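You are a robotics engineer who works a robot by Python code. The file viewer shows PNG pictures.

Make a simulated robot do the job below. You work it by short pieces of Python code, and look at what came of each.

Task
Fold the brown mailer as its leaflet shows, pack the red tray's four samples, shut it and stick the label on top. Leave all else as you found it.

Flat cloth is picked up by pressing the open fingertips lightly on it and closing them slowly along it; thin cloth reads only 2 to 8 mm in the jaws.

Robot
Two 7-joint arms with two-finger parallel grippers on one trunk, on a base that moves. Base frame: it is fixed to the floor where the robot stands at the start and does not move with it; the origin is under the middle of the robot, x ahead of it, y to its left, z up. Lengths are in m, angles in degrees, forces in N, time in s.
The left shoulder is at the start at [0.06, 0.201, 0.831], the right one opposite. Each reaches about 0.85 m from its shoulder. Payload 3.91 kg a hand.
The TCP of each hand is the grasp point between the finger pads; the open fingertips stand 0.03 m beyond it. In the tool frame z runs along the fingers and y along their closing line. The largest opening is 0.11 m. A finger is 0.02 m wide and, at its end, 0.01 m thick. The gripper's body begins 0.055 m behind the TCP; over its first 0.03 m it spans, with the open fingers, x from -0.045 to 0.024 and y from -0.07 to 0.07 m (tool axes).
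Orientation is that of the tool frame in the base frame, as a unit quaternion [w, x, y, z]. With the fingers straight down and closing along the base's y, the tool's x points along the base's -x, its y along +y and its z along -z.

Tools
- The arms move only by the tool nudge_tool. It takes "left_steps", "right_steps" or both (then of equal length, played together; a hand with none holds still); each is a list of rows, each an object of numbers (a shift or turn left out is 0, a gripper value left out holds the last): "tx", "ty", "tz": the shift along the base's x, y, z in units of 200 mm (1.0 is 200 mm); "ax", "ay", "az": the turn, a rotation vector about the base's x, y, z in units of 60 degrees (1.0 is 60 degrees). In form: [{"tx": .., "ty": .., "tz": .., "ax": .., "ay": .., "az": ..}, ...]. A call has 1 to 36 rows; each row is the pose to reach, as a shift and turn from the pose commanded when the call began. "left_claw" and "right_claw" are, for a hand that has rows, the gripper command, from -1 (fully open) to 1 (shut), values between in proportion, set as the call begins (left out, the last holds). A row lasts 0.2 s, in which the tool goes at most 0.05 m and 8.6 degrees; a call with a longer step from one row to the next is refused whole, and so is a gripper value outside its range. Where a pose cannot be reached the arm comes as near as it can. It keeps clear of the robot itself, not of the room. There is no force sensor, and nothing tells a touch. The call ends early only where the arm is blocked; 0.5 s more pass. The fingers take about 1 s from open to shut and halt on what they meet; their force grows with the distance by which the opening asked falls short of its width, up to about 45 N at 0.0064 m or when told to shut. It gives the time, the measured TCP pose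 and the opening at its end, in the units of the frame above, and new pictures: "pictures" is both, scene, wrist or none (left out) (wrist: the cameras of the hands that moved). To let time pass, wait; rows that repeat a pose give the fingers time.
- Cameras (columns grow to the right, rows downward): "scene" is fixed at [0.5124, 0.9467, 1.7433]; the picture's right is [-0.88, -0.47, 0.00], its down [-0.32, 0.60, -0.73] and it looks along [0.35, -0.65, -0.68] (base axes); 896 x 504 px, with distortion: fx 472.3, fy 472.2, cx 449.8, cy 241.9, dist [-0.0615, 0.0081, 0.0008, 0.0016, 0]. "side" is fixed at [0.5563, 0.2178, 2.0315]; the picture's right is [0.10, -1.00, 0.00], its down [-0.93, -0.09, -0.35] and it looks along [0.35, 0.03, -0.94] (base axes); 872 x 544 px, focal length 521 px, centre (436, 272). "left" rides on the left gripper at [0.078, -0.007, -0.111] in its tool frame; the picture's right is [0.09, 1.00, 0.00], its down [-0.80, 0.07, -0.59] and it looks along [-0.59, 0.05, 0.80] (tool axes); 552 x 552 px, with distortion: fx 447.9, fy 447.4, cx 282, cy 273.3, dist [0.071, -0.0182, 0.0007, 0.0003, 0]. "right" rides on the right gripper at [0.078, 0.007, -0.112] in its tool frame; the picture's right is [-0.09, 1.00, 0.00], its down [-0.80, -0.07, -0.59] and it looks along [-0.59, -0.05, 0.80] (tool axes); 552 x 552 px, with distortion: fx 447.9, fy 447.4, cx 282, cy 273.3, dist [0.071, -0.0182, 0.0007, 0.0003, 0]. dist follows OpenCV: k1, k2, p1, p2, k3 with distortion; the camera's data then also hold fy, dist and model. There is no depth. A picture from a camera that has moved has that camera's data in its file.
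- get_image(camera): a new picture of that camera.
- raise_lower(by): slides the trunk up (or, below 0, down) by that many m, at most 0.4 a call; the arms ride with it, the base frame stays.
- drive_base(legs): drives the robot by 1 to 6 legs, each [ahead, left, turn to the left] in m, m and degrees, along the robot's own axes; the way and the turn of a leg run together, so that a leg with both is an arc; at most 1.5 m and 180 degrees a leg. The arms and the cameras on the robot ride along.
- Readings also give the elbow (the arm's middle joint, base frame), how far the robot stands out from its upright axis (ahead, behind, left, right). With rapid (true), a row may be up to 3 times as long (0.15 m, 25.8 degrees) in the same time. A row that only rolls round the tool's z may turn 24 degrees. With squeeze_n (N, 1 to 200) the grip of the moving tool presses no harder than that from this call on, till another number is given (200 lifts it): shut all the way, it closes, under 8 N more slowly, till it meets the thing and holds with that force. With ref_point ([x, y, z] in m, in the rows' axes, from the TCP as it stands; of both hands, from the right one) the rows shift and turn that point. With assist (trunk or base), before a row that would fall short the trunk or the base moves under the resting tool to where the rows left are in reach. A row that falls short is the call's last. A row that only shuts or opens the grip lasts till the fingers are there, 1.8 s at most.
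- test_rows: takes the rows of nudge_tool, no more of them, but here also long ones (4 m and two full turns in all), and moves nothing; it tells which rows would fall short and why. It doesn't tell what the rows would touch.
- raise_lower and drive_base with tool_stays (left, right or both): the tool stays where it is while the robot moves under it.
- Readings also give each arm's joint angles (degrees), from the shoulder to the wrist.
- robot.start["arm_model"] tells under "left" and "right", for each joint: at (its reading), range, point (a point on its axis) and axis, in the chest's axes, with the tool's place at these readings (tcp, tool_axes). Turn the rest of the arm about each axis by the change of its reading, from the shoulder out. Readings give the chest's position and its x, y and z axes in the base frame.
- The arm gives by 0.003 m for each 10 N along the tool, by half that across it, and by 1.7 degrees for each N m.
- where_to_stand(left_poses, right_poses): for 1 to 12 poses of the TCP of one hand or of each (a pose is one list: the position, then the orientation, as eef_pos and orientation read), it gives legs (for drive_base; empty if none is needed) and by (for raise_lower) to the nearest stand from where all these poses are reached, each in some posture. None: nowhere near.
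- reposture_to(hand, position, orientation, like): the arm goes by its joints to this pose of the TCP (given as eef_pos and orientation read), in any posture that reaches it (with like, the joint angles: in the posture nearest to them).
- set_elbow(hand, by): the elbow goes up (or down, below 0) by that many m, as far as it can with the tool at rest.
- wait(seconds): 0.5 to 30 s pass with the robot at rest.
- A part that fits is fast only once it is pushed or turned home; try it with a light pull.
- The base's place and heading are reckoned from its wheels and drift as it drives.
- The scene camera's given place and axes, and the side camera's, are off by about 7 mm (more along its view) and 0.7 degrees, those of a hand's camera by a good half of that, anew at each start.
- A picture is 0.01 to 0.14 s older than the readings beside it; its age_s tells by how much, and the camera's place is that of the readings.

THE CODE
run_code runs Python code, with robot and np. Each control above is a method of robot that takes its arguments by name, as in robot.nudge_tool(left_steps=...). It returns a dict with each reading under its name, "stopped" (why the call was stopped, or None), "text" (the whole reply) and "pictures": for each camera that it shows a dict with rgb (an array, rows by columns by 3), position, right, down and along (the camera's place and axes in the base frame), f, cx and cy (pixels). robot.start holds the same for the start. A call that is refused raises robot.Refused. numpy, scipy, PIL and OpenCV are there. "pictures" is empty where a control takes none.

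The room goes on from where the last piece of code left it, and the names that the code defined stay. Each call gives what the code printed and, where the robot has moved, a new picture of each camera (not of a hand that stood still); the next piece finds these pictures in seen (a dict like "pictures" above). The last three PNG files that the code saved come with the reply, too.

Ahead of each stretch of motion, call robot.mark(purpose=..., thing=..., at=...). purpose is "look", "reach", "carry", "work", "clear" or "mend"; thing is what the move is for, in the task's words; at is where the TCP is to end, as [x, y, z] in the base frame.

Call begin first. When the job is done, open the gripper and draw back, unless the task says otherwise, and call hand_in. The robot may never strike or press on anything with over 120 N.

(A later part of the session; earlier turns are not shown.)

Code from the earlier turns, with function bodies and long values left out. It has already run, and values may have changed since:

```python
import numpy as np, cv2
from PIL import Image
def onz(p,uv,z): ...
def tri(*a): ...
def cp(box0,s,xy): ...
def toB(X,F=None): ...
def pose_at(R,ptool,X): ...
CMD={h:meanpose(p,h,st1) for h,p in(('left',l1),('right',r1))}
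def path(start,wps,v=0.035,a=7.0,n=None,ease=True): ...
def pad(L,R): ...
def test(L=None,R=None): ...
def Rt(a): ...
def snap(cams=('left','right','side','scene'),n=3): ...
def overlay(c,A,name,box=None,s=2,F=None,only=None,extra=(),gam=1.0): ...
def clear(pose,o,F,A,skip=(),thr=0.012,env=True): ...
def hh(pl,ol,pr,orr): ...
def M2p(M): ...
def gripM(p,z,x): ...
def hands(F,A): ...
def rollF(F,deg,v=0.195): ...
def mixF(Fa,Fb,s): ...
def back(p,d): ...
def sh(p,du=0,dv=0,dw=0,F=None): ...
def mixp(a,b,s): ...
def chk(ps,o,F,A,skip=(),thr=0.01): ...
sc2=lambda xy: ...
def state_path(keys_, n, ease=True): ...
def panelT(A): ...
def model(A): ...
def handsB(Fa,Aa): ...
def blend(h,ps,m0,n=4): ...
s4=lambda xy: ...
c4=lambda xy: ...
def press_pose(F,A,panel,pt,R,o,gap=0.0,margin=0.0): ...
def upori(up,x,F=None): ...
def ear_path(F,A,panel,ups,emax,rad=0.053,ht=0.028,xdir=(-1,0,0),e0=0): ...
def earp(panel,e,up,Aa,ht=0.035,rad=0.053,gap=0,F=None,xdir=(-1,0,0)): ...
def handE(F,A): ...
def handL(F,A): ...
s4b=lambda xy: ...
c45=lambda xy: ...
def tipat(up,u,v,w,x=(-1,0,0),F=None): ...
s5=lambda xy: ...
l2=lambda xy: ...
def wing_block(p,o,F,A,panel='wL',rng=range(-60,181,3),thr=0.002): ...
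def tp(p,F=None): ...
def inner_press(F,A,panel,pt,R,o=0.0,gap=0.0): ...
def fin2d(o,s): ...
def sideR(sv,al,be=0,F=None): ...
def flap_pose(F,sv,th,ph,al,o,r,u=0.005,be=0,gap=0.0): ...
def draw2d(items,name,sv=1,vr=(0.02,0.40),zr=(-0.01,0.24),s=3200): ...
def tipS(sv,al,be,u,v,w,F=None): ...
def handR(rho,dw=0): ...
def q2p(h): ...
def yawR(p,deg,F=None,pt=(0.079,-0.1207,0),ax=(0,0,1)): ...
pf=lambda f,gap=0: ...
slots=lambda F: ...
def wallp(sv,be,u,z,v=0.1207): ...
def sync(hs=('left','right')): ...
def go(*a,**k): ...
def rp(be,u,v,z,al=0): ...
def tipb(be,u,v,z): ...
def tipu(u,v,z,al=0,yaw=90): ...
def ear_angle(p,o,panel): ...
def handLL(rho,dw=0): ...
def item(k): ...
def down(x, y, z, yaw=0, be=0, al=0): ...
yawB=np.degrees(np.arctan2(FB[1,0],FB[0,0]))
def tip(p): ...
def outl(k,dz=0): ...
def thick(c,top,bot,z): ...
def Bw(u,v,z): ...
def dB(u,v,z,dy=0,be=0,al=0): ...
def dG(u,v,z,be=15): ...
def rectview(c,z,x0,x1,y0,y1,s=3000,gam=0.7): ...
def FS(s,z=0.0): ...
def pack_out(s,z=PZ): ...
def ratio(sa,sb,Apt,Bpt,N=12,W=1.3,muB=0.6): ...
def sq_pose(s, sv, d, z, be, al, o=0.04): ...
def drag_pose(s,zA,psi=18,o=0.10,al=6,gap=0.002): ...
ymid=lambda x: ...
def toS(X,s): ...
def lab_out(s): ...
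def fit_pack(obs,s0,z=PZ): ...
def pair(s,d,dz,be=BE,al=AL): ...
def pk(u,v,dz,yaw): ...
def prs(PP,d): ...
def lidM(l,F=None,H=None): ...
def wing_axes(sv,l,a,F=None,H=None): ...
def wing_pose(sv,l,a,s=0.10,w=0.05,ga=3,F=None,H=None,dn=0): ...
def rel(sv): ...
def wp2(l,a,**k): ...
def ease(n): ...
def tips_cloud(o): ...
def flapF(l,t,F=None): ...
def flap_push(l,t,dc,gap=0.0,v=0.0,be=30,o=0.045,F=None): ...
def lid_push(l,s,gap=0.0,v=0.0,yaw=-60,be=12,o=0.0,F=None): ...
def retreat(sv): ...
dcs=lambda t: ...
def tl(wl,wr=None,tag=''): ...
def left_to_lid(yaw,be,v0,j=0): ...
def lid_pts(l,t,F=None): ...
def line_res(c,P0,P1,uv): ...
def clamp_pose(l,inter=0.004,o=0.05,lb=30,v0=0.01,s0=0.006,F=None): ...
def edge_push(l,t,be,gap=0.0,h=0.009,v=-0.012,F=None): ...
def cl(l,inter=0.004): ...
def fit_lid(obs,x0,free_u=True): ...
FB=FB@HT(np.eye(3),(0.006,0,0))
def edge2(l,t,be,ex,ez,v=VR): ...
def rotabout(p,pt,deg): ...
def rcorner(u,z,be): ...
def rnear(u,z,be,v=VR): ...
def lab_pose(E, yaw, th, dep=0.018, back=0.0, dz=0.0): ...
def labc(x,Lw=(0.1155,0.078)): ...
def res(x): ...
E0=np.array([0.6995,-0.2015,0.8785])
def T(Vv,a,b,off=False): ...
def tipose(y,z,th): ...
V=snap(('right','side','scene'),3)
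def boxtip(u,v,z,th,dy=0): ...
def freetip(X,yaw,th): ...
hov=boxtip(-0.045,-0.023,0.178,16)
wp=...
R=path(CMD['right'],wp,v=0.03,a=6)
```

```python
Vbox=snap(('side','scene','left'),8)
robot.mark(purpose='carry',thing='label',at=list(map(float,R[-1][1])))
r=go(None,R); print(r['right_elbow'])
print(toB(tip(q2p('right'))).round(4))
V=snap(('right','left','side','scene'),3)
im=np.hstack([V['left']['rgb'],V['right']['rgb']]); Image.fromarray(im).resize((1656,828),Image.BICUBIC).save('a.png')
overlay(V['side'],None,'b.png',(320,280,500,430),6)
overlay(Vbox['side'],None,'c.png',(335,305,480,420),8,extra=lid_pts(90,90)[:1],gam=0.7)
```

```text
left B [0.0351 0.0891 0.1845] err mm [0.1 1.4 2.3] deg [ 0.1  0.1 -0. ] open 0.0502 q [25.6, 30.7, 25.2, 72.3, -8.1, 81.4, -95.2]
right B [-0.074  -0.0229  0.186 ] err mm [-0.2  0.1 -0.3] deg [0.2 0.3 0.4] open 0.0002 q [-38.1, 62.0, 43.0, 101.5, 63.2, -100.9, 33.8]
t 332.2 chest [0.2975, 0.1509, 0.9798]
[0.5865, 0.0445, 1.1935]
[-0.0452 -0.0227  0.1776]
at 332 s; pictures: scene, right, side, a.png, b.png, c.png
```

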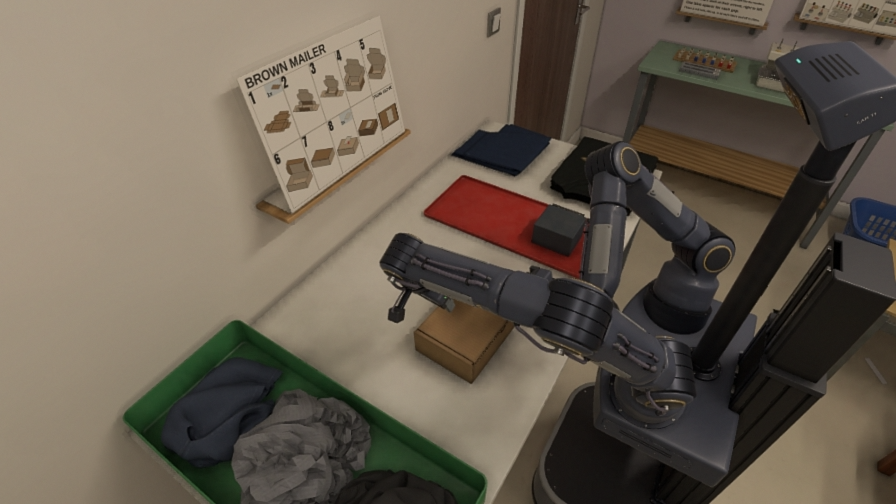

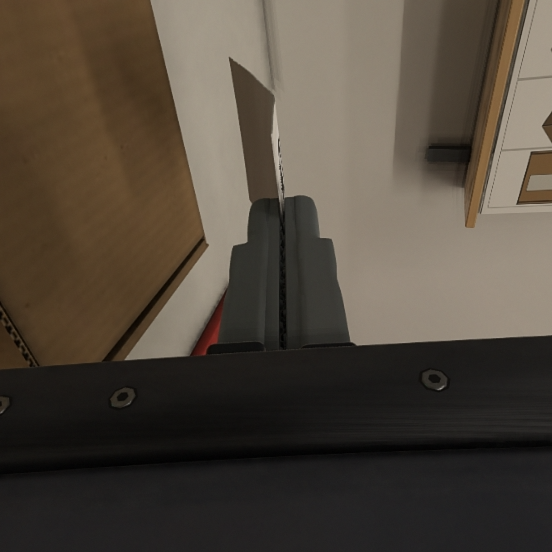

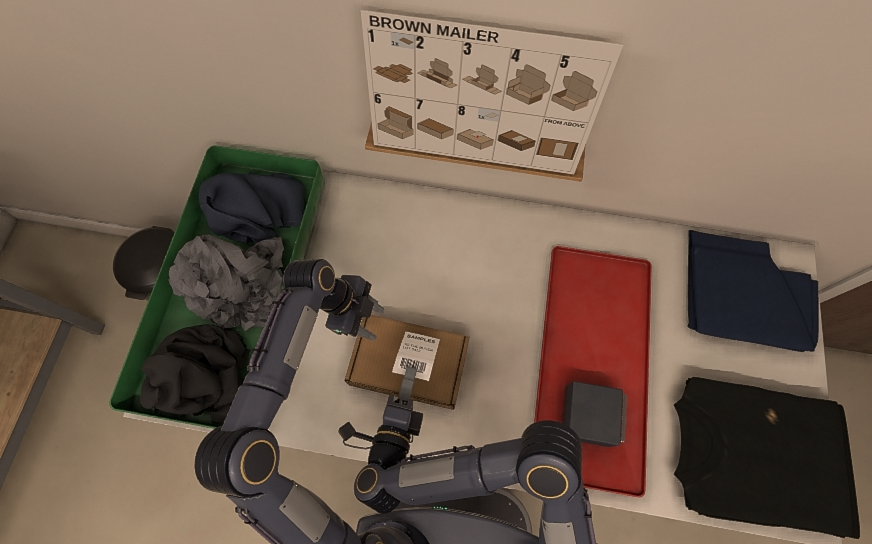

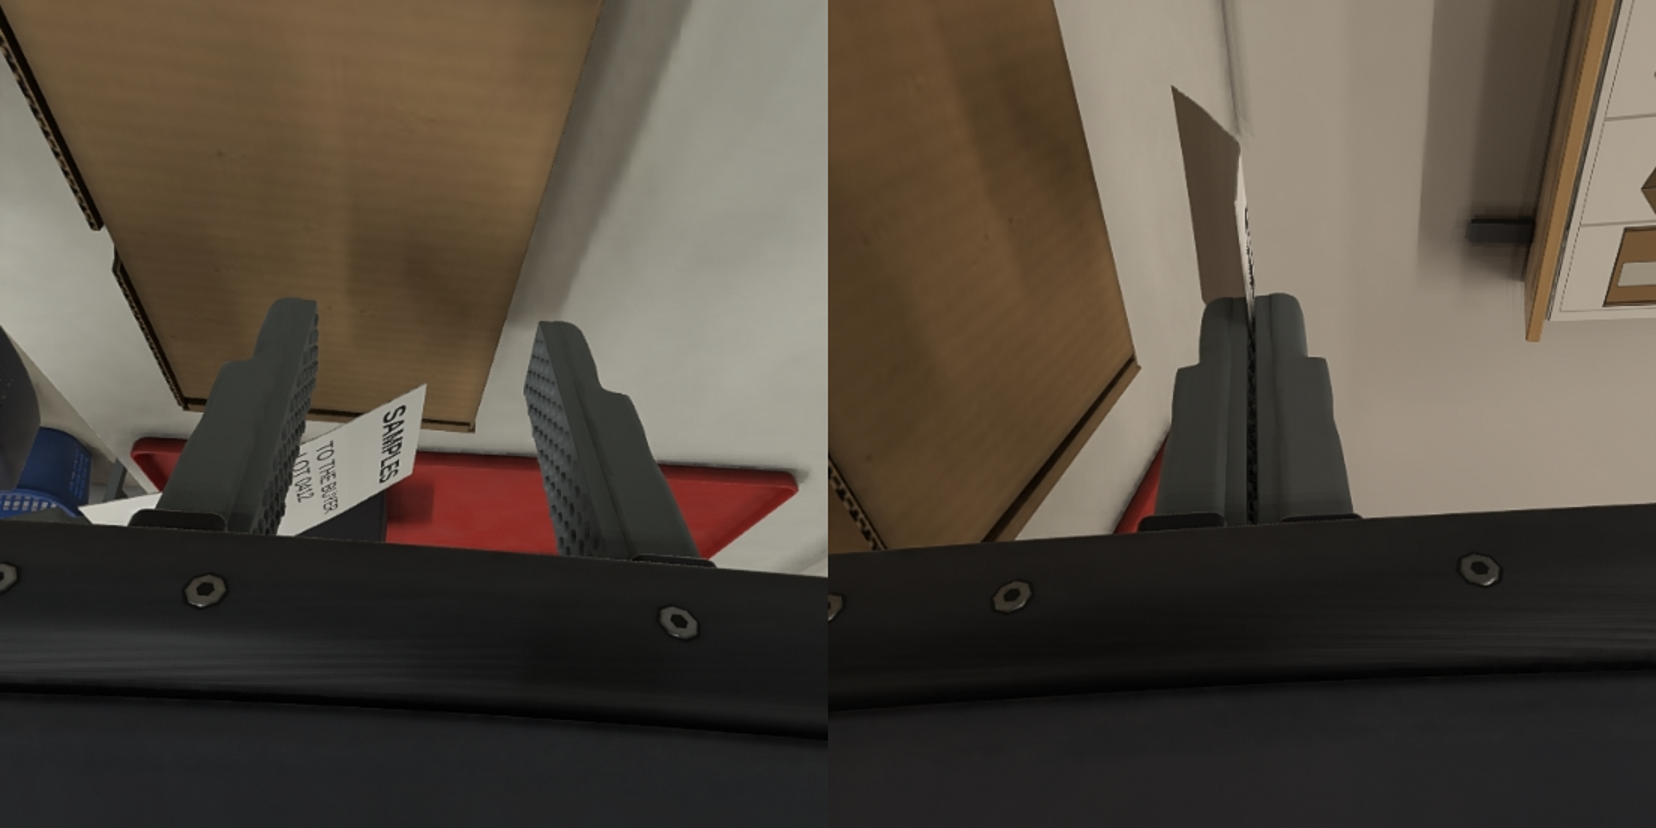

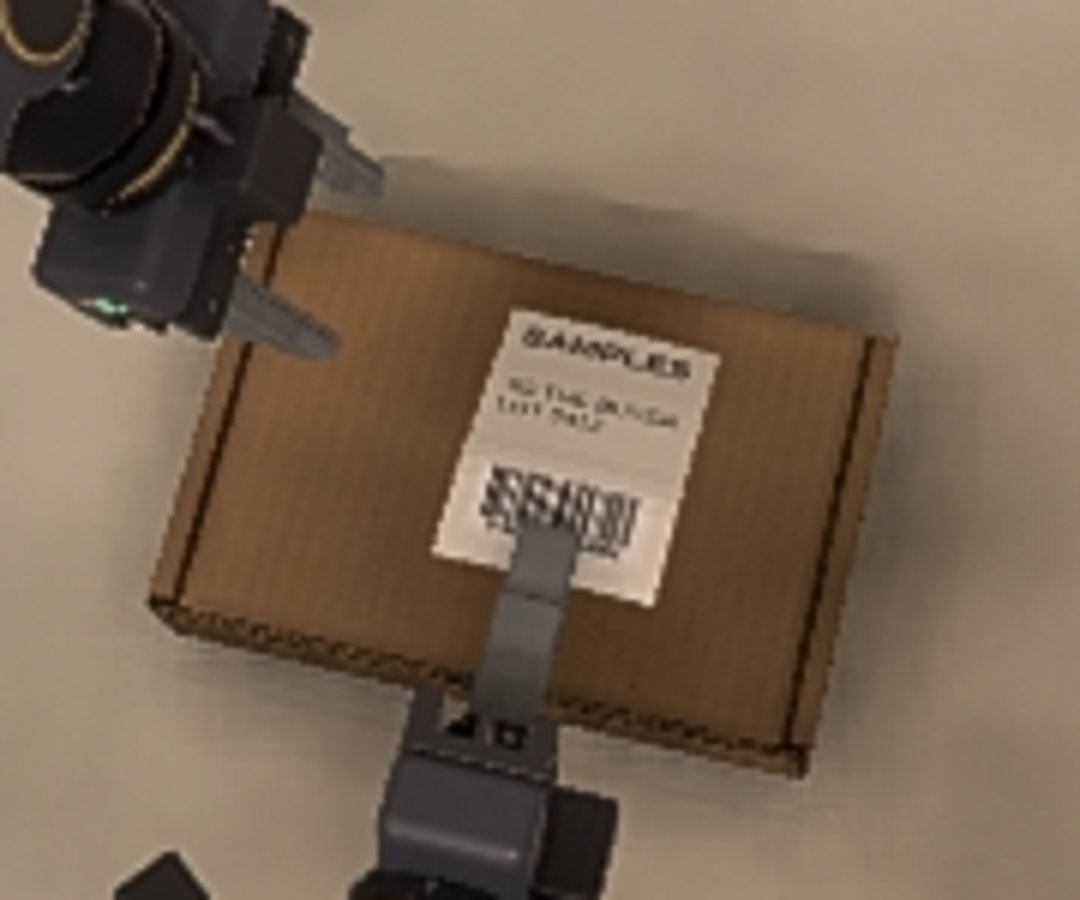

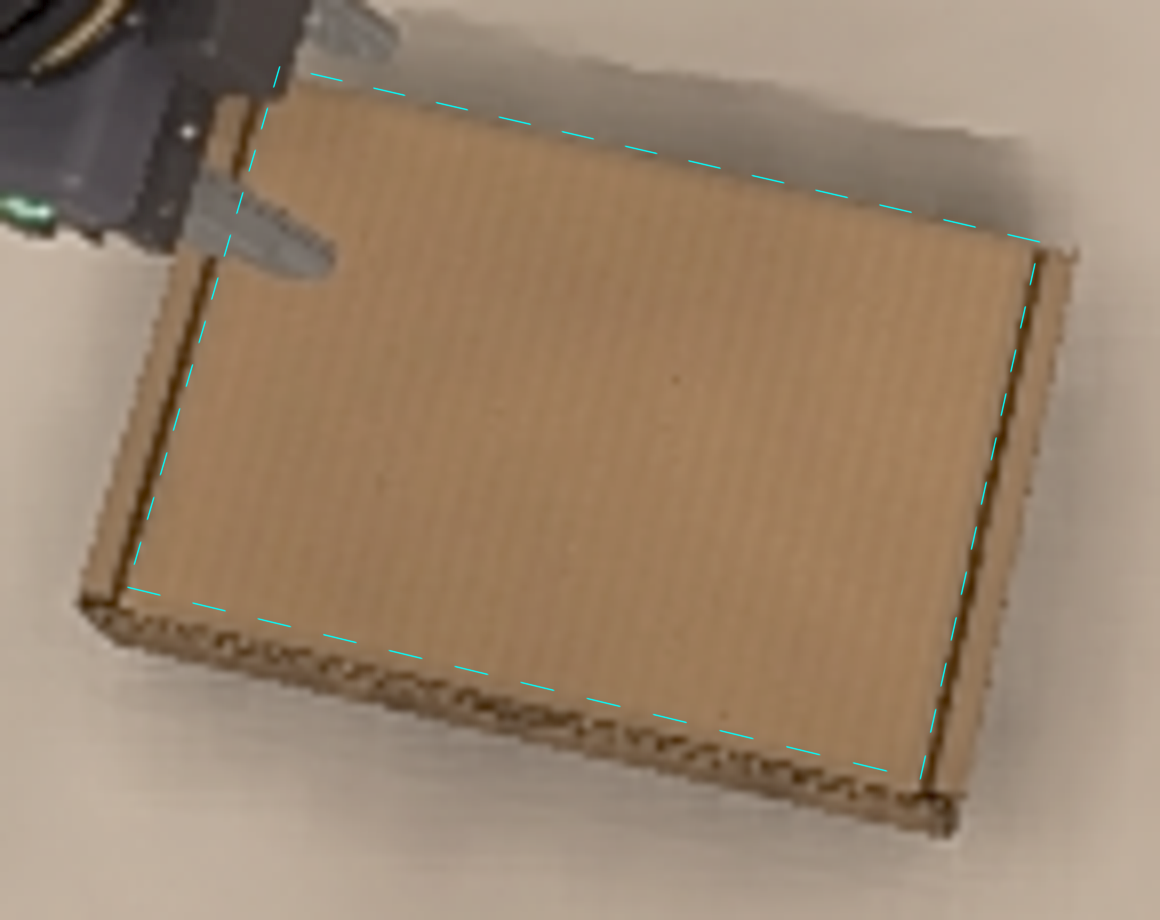

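```python
sb=(320,280)
obs=dict(fl=[(V['left'],cp((0,0),1.5,(426,384))),(V['side'],cp(sb,6,(513,309))),(V['right'],cp((0,0),1.5,(343,86)))],
 fr=[(V['left'],cp((0,0),1.5,(413,473))),(V['side'],cp(sb,6,(721,355))),(V['right'],cp((0,0),1.5,(375,302)))],
 nl=[(V['left'],cp((0,0),1.5,(79,507))),(V['side'],cp(sb,6,(431,553)))])
LB={}
for k,o in obs.items():
    X,e=tri(*o); LB[k]=toB(X); print(k,toB(X).round(4),e)
print('nr',toB(onz(V['side'],cp(sb,6,(654,607)),0.801+LB['nl'][2])).round(4))
for nm,xy in dict(hR=(1036,252),hL=(300,82),cL=(124,600),cR=(922,788)).items(): print(nm,toB(onz(Vbox['side'],cp((335,305),8,xy),0.801+0.0738)).round(4))
for nm,xy in dict(hinge1=(598,0),hinge2=(474,425),cr1=(14,0),cr2=(190,397)).items(): print(nm,toB(onz(V['left'],cp((0,0),1.5,xy),0.801+0.0738)).round(4))
print('hinge R',tri((V['left'],cp((0,0),1.5,(474,428))),(V['right'],cp((0,0),1.5,(1138-828,366))),(Vbox['side'],cp((335,305),8,(1076,255)))))
```

```text
fl [0.0401 0.0145 0.1287] [0.0003, 0.0008, 0.0006]
fr [ 0.0411 -0.0622  0.128 ] [0.0004, 0.0006, 0.0003]
nl [-0.0586  0.0147  0.1807] [0.0001, 0.0001]
nr [-0.0588 -0.0621  0.1807]
hR [ 0.0729 -0.1117  0.0738]
hL [0.0728 0.1049 0.0738]
cL [-0.0806  0.1119  0.0738]
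cR [-0.0792 -0.1131  0.0738]
hinge1 [0.0714 0.1127 0.0738]
hinge2 [ 0.0747 -0.1128  0.0738]
cr1 [-0.0762  0.0948  0.0738]
cr2 [-0.0766 -0.1078  0.0738]
hinge R (array([0.8458, 0.1716, 0.8723]), [0.0004, 0.0017, 0.0016])
at 332 s; pictures: none, as the robot has not moved
```

```python
VL=-0.0225
wp=[boxtip(-0.033,VL,0.138,16),boxtip(-0.0307,VL,0.124,16),boxtip(-0.0414,VL,0.105,16),boxtip(-0.045,VL,0.0882,16)]
Ra=path(CMD['right'],wp[:2],n=5,ease=False); Ra=[mixp(CMD['right'],wp[0],0.15),mixp(CMD['right'],wp[0],0.45),mixp(CMD['right'],wp[0],0.78),wp[0],mixp(wp[0],wp[1],0.6),wp[1]]
Rb=[boxtip(-0.0348,VL,0.118,16),boxtip(-0.0387,VL,0.111,16),boxtip(-0.0418,VL,0.104,16),boxtip(-0.0438,VL,0.097,16),boxtip(-0.0448,VL,0.091,16),wp[3]]
R=Ra+Rb
lp=lambda u,z,be=12: dB(u,-0.030,z,-90,be)
l0=CMD['left']
L=[l0]*5+path(l0,[dB(0.036,0.01,0.135,-90,17),lp(0.036,0.104)],n=8)
test(L,R); print([hh(a,0.002,b,0.0) for a,b in zip(*pad(L,R))])
robot.mark(purpose='carry',thing='label',at=list(map(float,R[-1][1])))
r=go(L,R,lo=0.002)
print(toB(tip(q2p('right'))).round(4),toB(tip(q2p('left'))).round(4))
V=snap(('right','left','side','scene'),3)
tg=[[Bw(0.055,0.015,0.074),Bw(0.055,-0.062,0.074),Bw(-0.0605,-0.062,0.074),Bw(-0.0605,0.015,0.074),Bw(0.055,0.015,0.074)]]
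im=np.hstack([overlay(V['left'],None,None,None,1.5,extra=tg),overlay(V['right'],None,None,None,1.5,extra=tg)]); Image.fromarray(im).save('a.png')
overlay(V['side'],None,'b.png',(320,280,500,430),6,extra=tg)
```

```text
13 rows: every row is in reach
[104, 100, 97, 96, 97, 92, 85, 77, 73, 71, 69, 68, 67]
left B [ 0.0358 -0.0244  0.1353] err mm [-0.2 -0.7  2. ] deg [0.2 0.1 0.1] open 0.0004 q [7.8, 33.1, 21.6, 84.7, -21.2, 67.8, -73.8]
right B [-0.0753 -0.0228  0.0973] err mm [-1.4 -0.3  0.8] deg [0.  0.3 0.3] open 0.0002 q [-40.7, 71.2, 34.1, 102.5, 59.9, -99.5, 45.7]
t 335.9 chest [0.2976, 0.1506, 0.9798]
[-0.0465 -0.0226  0.0889] [ 0.0358 -0.0306  0.1059]
at 336 s; pictures: scene, right, left, side, a.png, b.png
```

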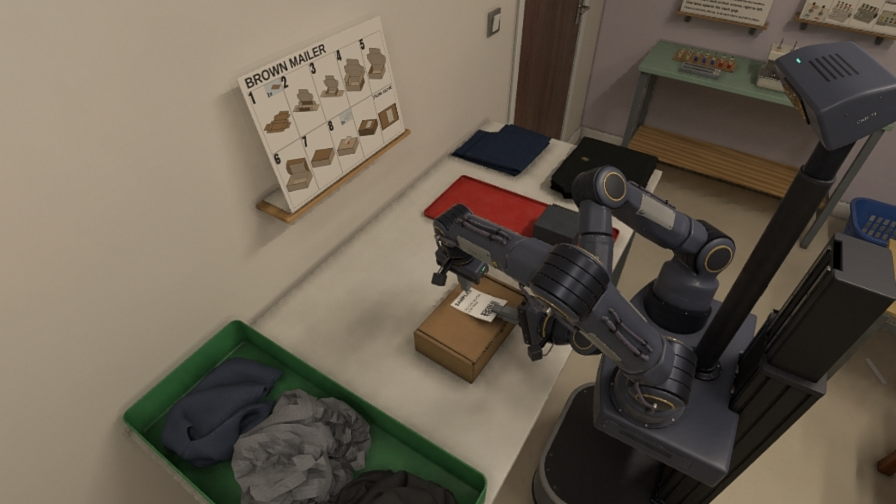

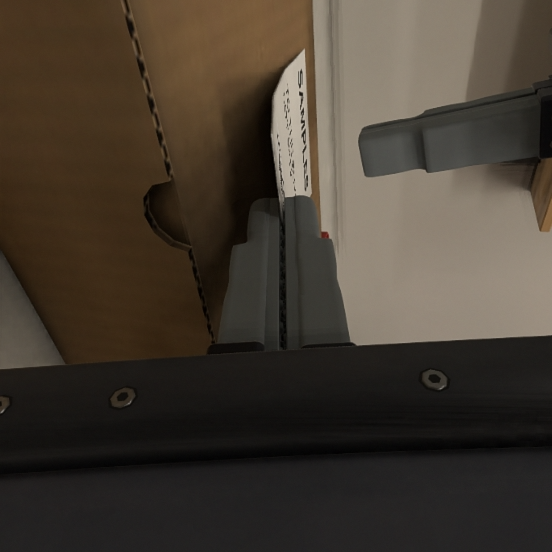

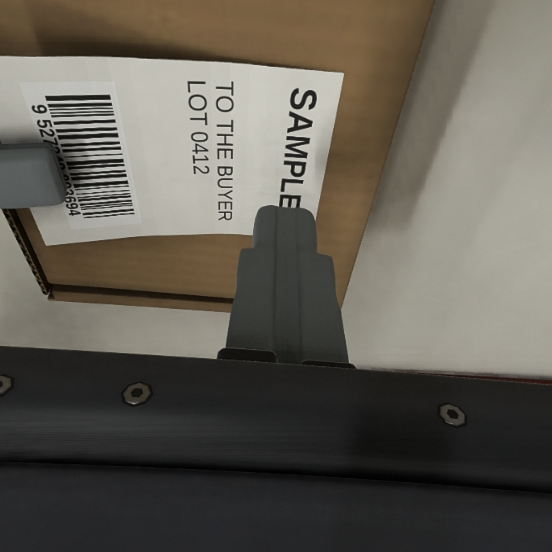

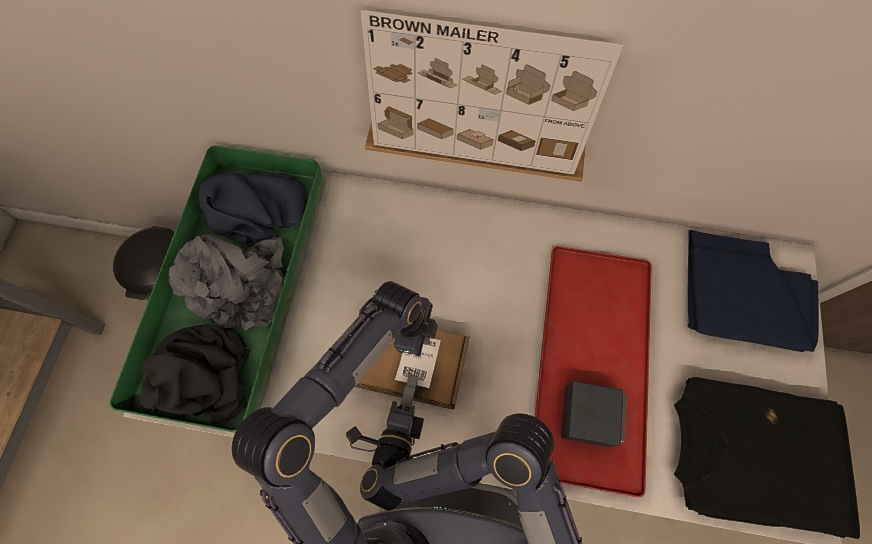

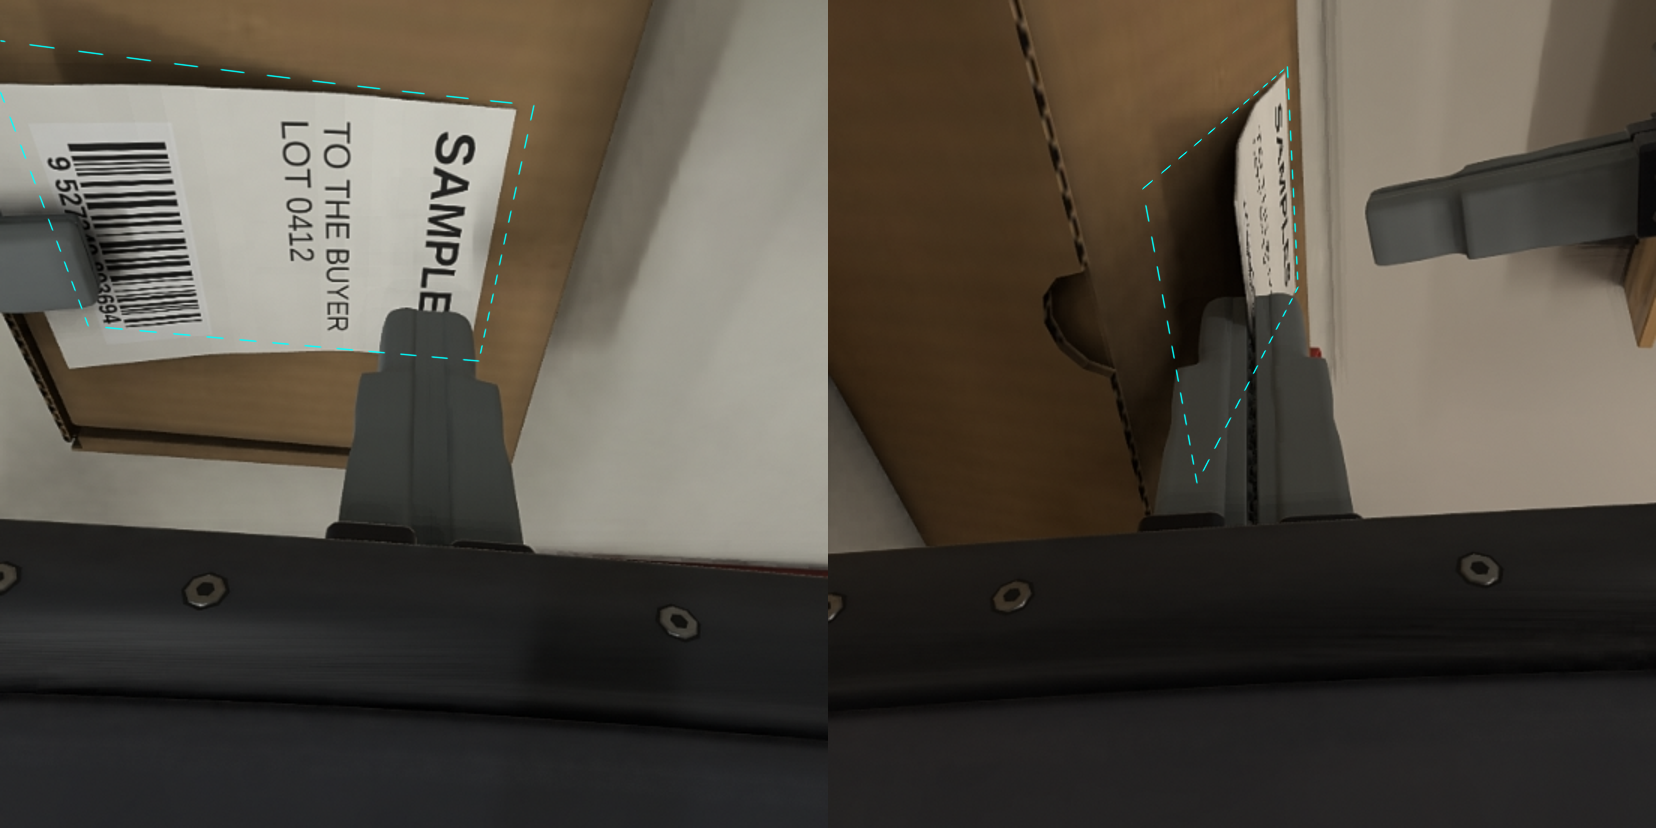

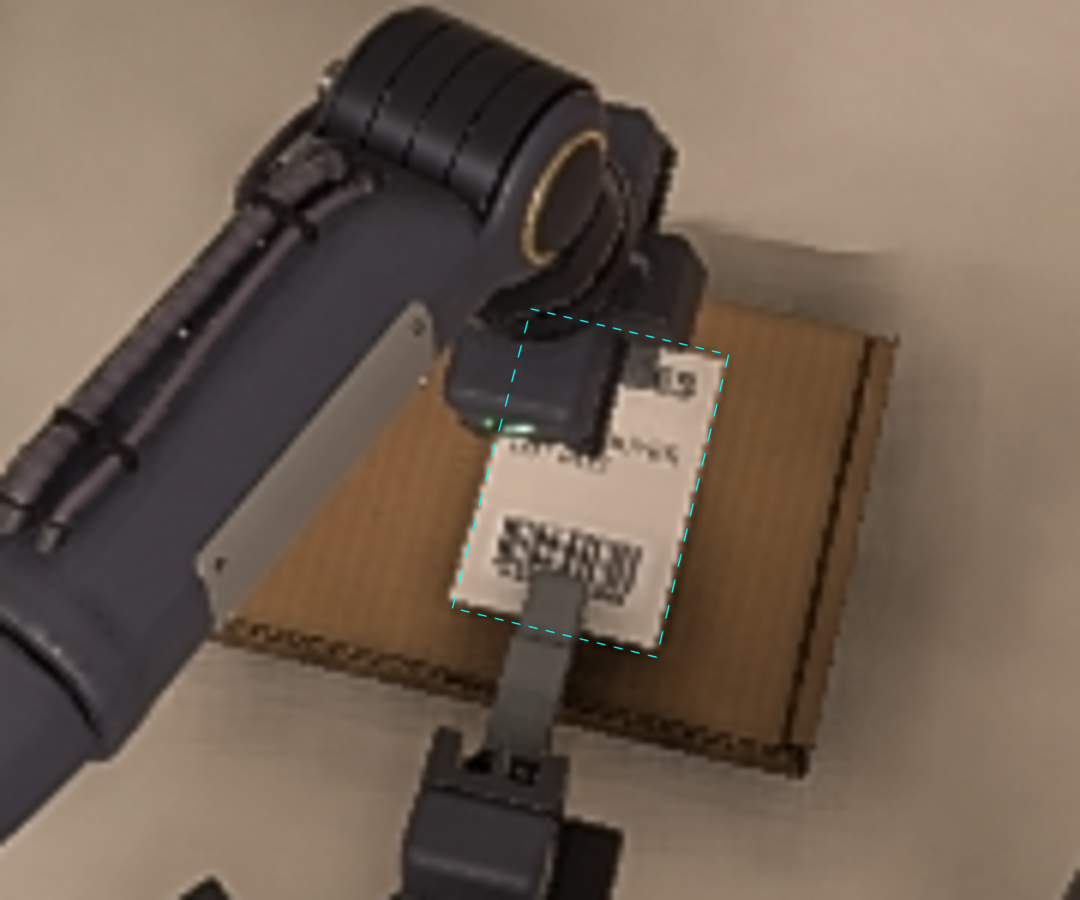

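```python
L=[lp(0.035,0.098),lp(0.034,0.087),lp(0.034,0.078),lp(0.034,0.073),lp(0.034,0.0695)]
robot.mark(purpose='work',thing='label: press it on',at=list(map(float,L[-1][1])))
r=go(L,None)
print(toB(tip(q2p('right'))).round(4),toB(tip(q2p('left'))).round(4))
V=snap(('right','left','side','scene'),3)
im=np.hstack([overlay(V['left'],None,None,None,1.5),overlay(V['right'],None,None,None,1.5)]); Image.fromarray(im).save('a.png')
```

```text
left B [ 0.0343 -0.0236  0.1056] err mm [0.3 0.1 6.8] deg [0.2 0.1 0.1] open 0.0004 q [8.6, 35.0, 20.6, 87.6, -22.3, 63.1, -73.7]
right B [-0.0751 -0.0227  0.0973] err mm [-1.2 -0.2  0.8] deg [0.2 0.3 0.4] open 0.0002 q [-40.7, 71.3, 34.0, 102.4, 59.8, -99.4, 45.6]
t 337.2 chest [0.2979, 0.1506, 0.9808]
[-0.0463 -0.0225  0.0889] [ 0.0343 -0.0298  0.0762]
at 337 s; pictures: scene, left, side, a.png
```

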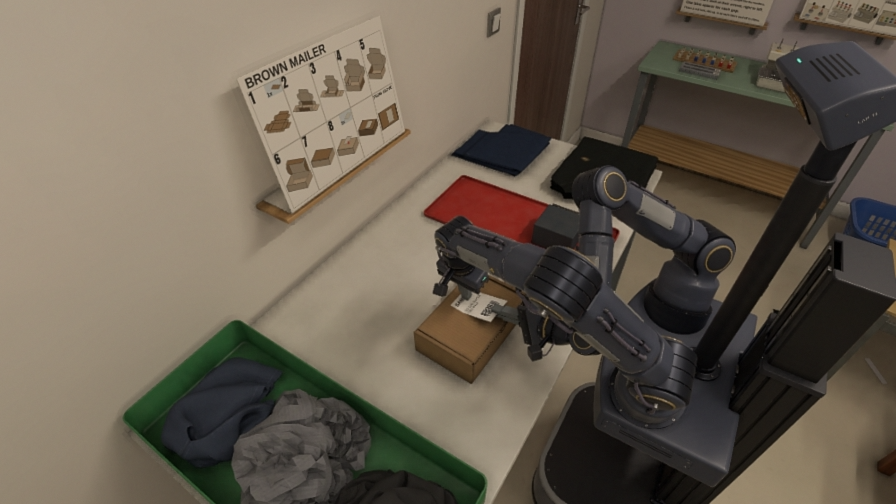

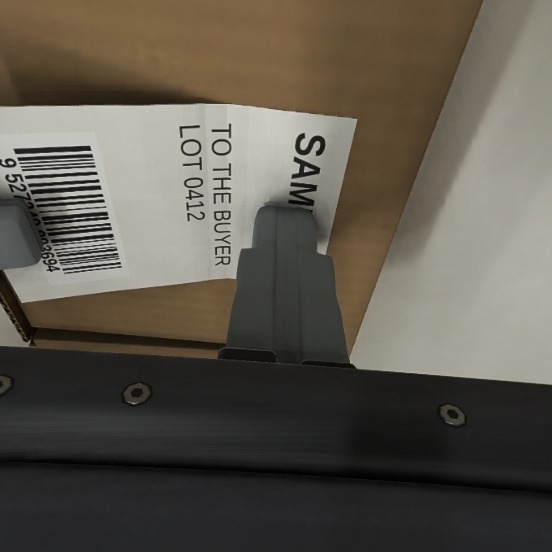

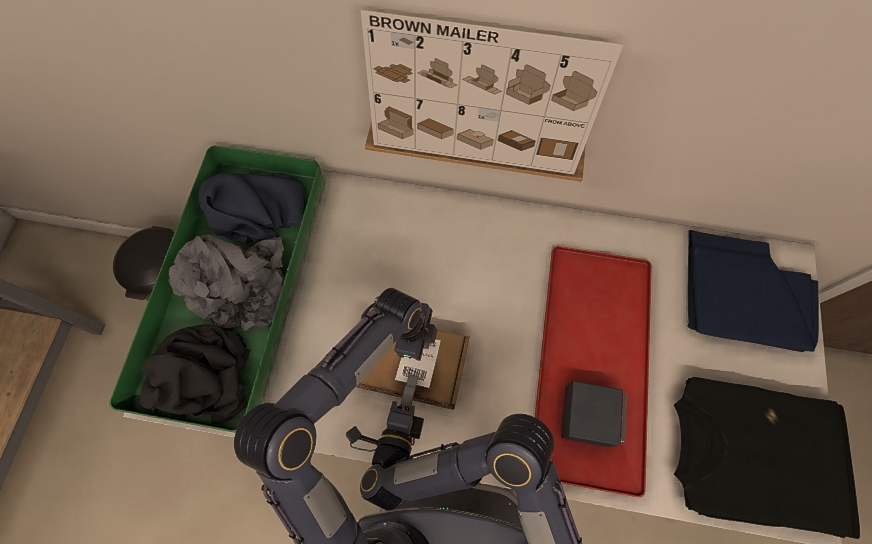

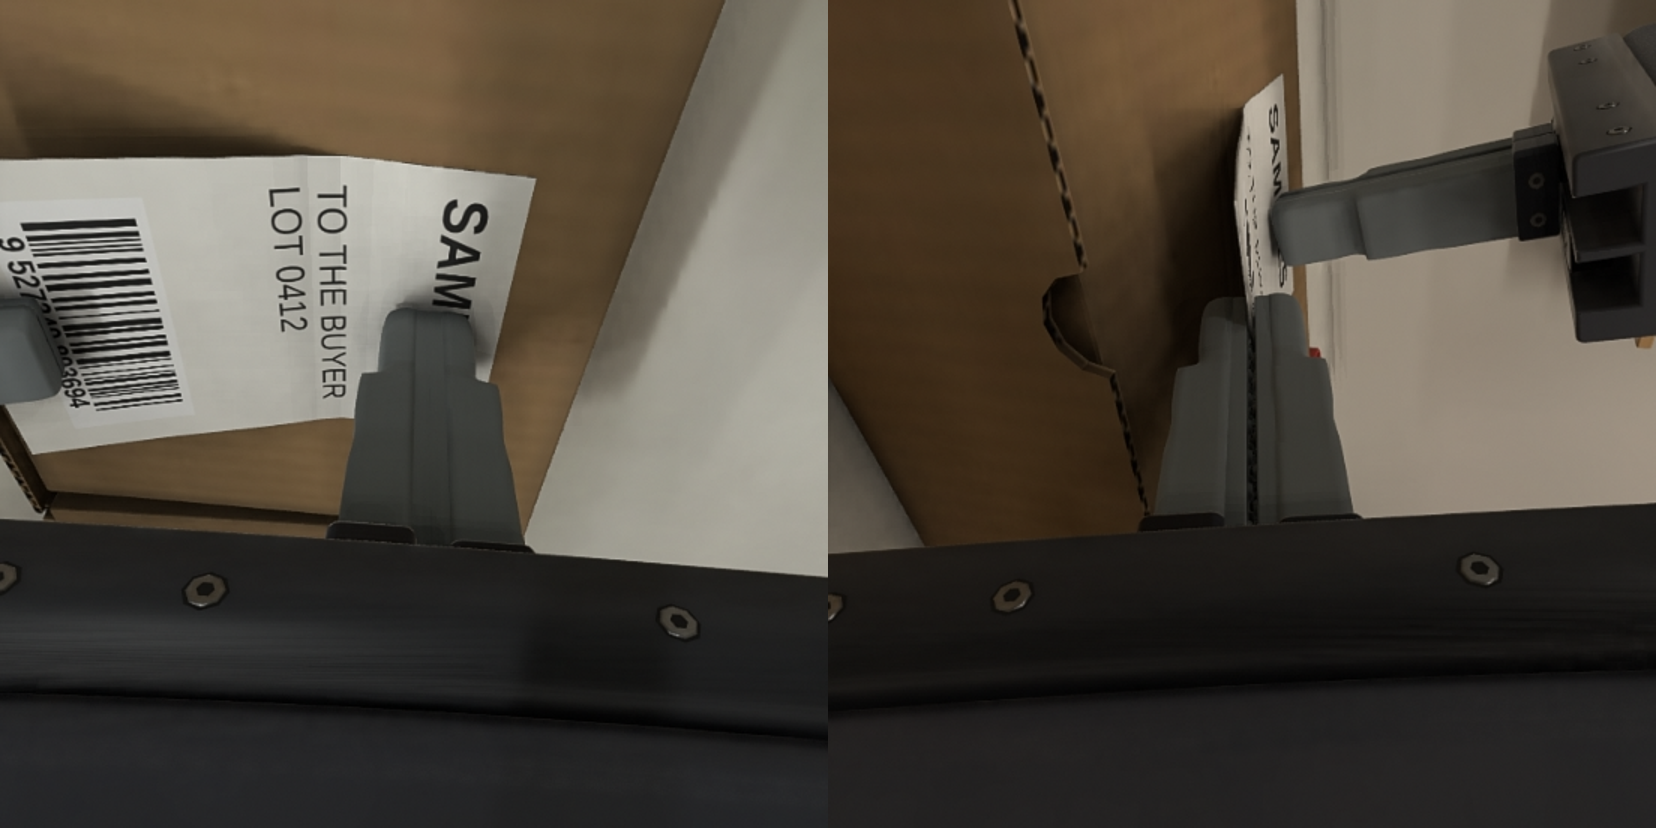

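```python
c0=CMD['right']
w1=boxtip(-0.072,VL,0.097,16); w2=boxtip(-0.088,-0.05,0.118,17,3); w3=boxtip(-0.075,-0.19,0.16,22,20)
Rw=path(c0,[w1,w2,w3],v=0.02,a=5); test(None,Rw); chk(Rw,0.03,FB,None,thr=0.02)
print([toB(tip(p)).round(3).tolist() for p in Rw[:6]])
```

```text
14 rows: right hand would fall short: row 4, 5, 6, 7 (row 4: the arm would meet the other arm; short by 0.005 m and 0.0 degrees; another posture of the arm reaches the last pose; with assist the robot looks for a place from which the rows are in reach)
[[-0.052, -0.022, 0.09], [-0.066, -0.022, 0.094], [-0.078, -0.026, 0.102], [-0.087, -0.041, 0.113], [-0.088, -0.055, 0.121], [-0.087, -0.069, 0.128]]
at 337 s; pictures: scene, side
```

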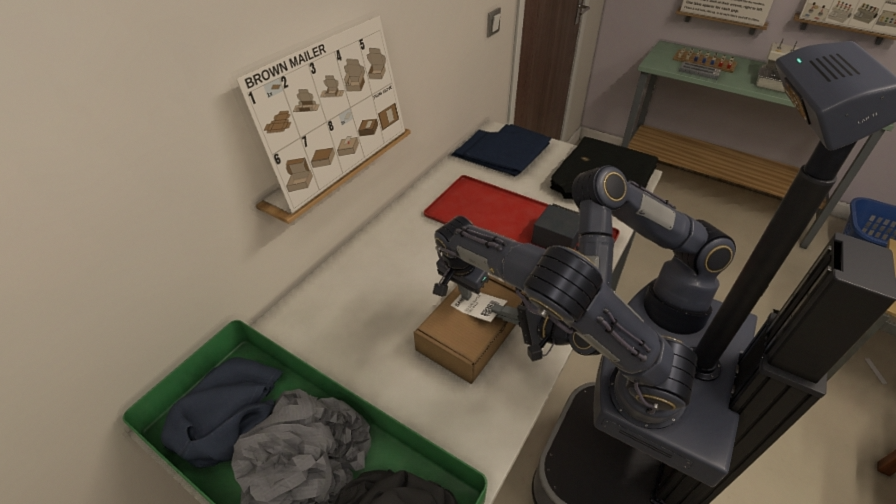

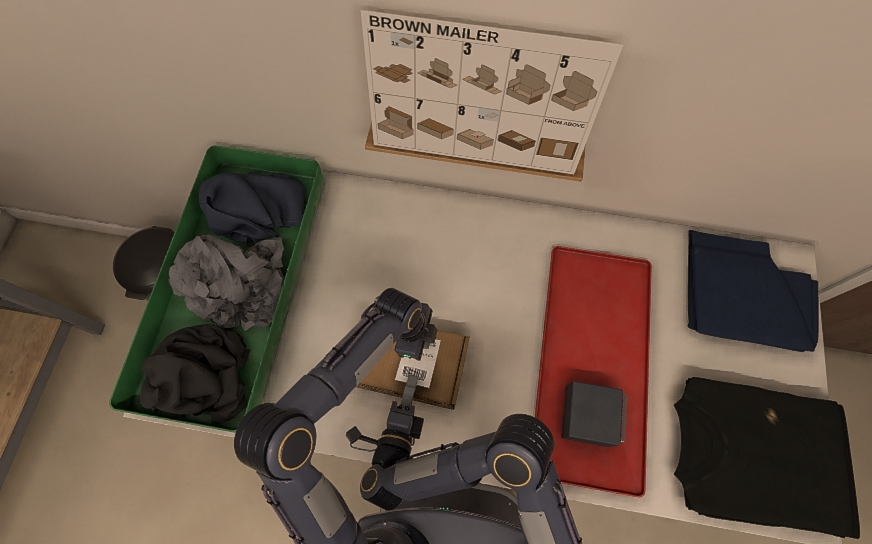

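```python
w1=boxtip(-0.068,VL-0.002,0.096,17,4); w2=boxtip(-0.072,-0.045,0.122,21,12); w3=boxtip(-0.05,-0.19,0.175,30,35)
Rw=path(c0,[w1,w2,w3],v=0.022,a=5); test(None,Rw); chk(Rw,0.03,FB,None,thr=0.02)
print([toB(tip(p)).round(3).tolist() for p in Rw[:6]]); print([hh(CMD['left'],0.002,p,0.01) for p in Rw])
```

```text
13 rows: every row is in reach
[[-0.054, -0.023, 0.09], [-0.067, -0.024, 0.095], [-0.072, -0.031, 0.108], [-0.072, -0.045, 0.122], [-0.071, -0.059, 0.132], [-0.069, -0.073, 0.141]]
[55, 59, 55, 49, 47, 50, 59, 71, 87, 105, 120, 132, 138]
at 337 s; pictures: scene, side
```

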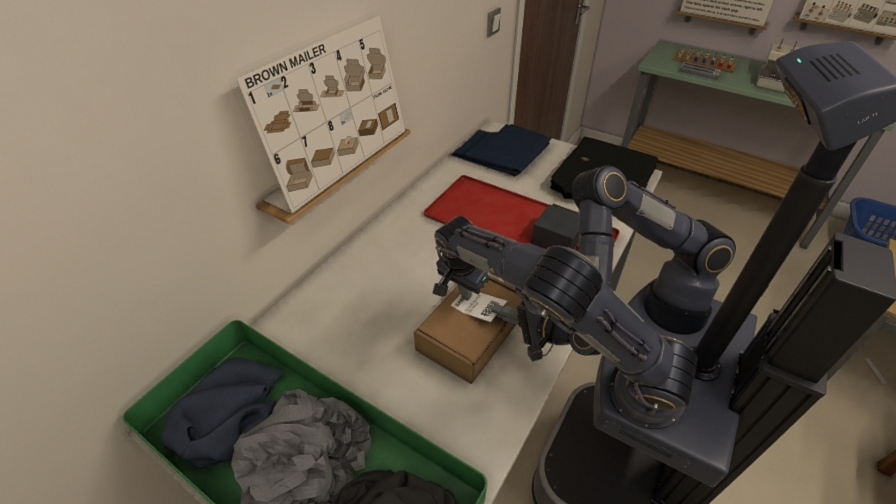

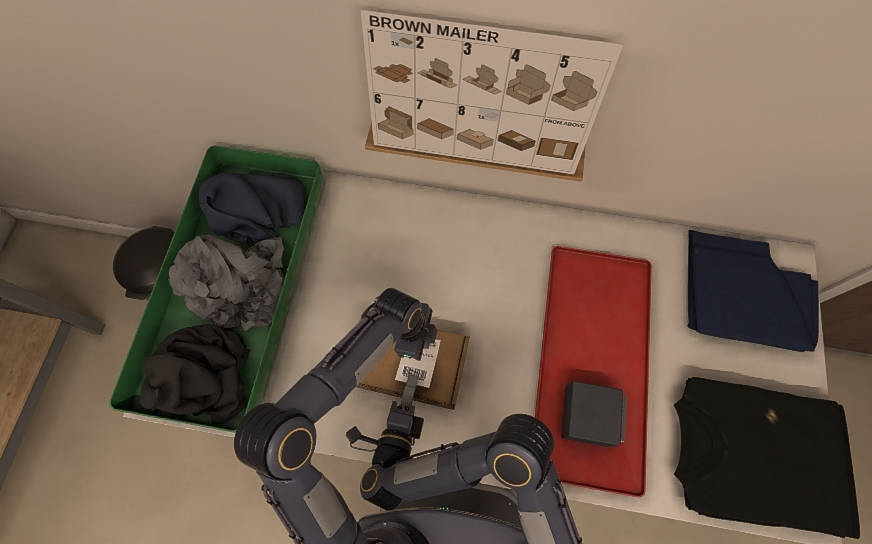

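```python
robot.mark(purpose='clear',thing='label',at=list(map(float,Rw[-1][1])))
r=go(None,[c0],ro=0.008,sq=200)
if r['right_opening']>0.004:
    r=go(None,Rw)
V=snap(('right','left','side','scene'),3)
im=np.hstack([overlay(V['left'],None,None,None,1.5),overlay(V['right'],None,None,None,1.5)]); Image.fromarray(im).save('a.png')
overlay(V['scene'],None,'b.png',(405,265,540,390),8)
```

```text
left B [ 0.0344 -0.0236  0.1056] err mm [0.4 0.2 6.8] deg [0.3 0.2 0.1] open 0.0004 q [8.5, 35.0, 20.6, 87.5, -22.3, 63.3, -73.6]
right B [-0.0748 -0.0227  0.0973] err mm [-0.9 -0.2  0.8] deg [-0.   0.2  0.2] open 0.0086 q [-40.7, 71.3, 34.0, 102.3, 59.9, -99.3, 45.5]
t 337.7 chest [0.2978, 0.1505, 0.9806]
left B [ 0.0346 -0.0238  0.1056] err mm [ 0.6 -0.   6.8] deg [0.4 0.2 0.1] open 0.0004 q [8.5, 35.1, 20.5, 87.3, -22.4, 63.3, -73.6]
right B [-0.0732 -0.2062  0.1925] err mm [-1.9 -1.3  2.5] deg [0.3 0.2 0.2] open 0.0086 q [15.3, 13.4, 54.9, 138.0, 52.2, -28.3, 23.3]
t 340.8 chest [0.2978, 0.1498, 0.9797]
at 341 s; pictures: scene, right, side, a.png, b.png
```

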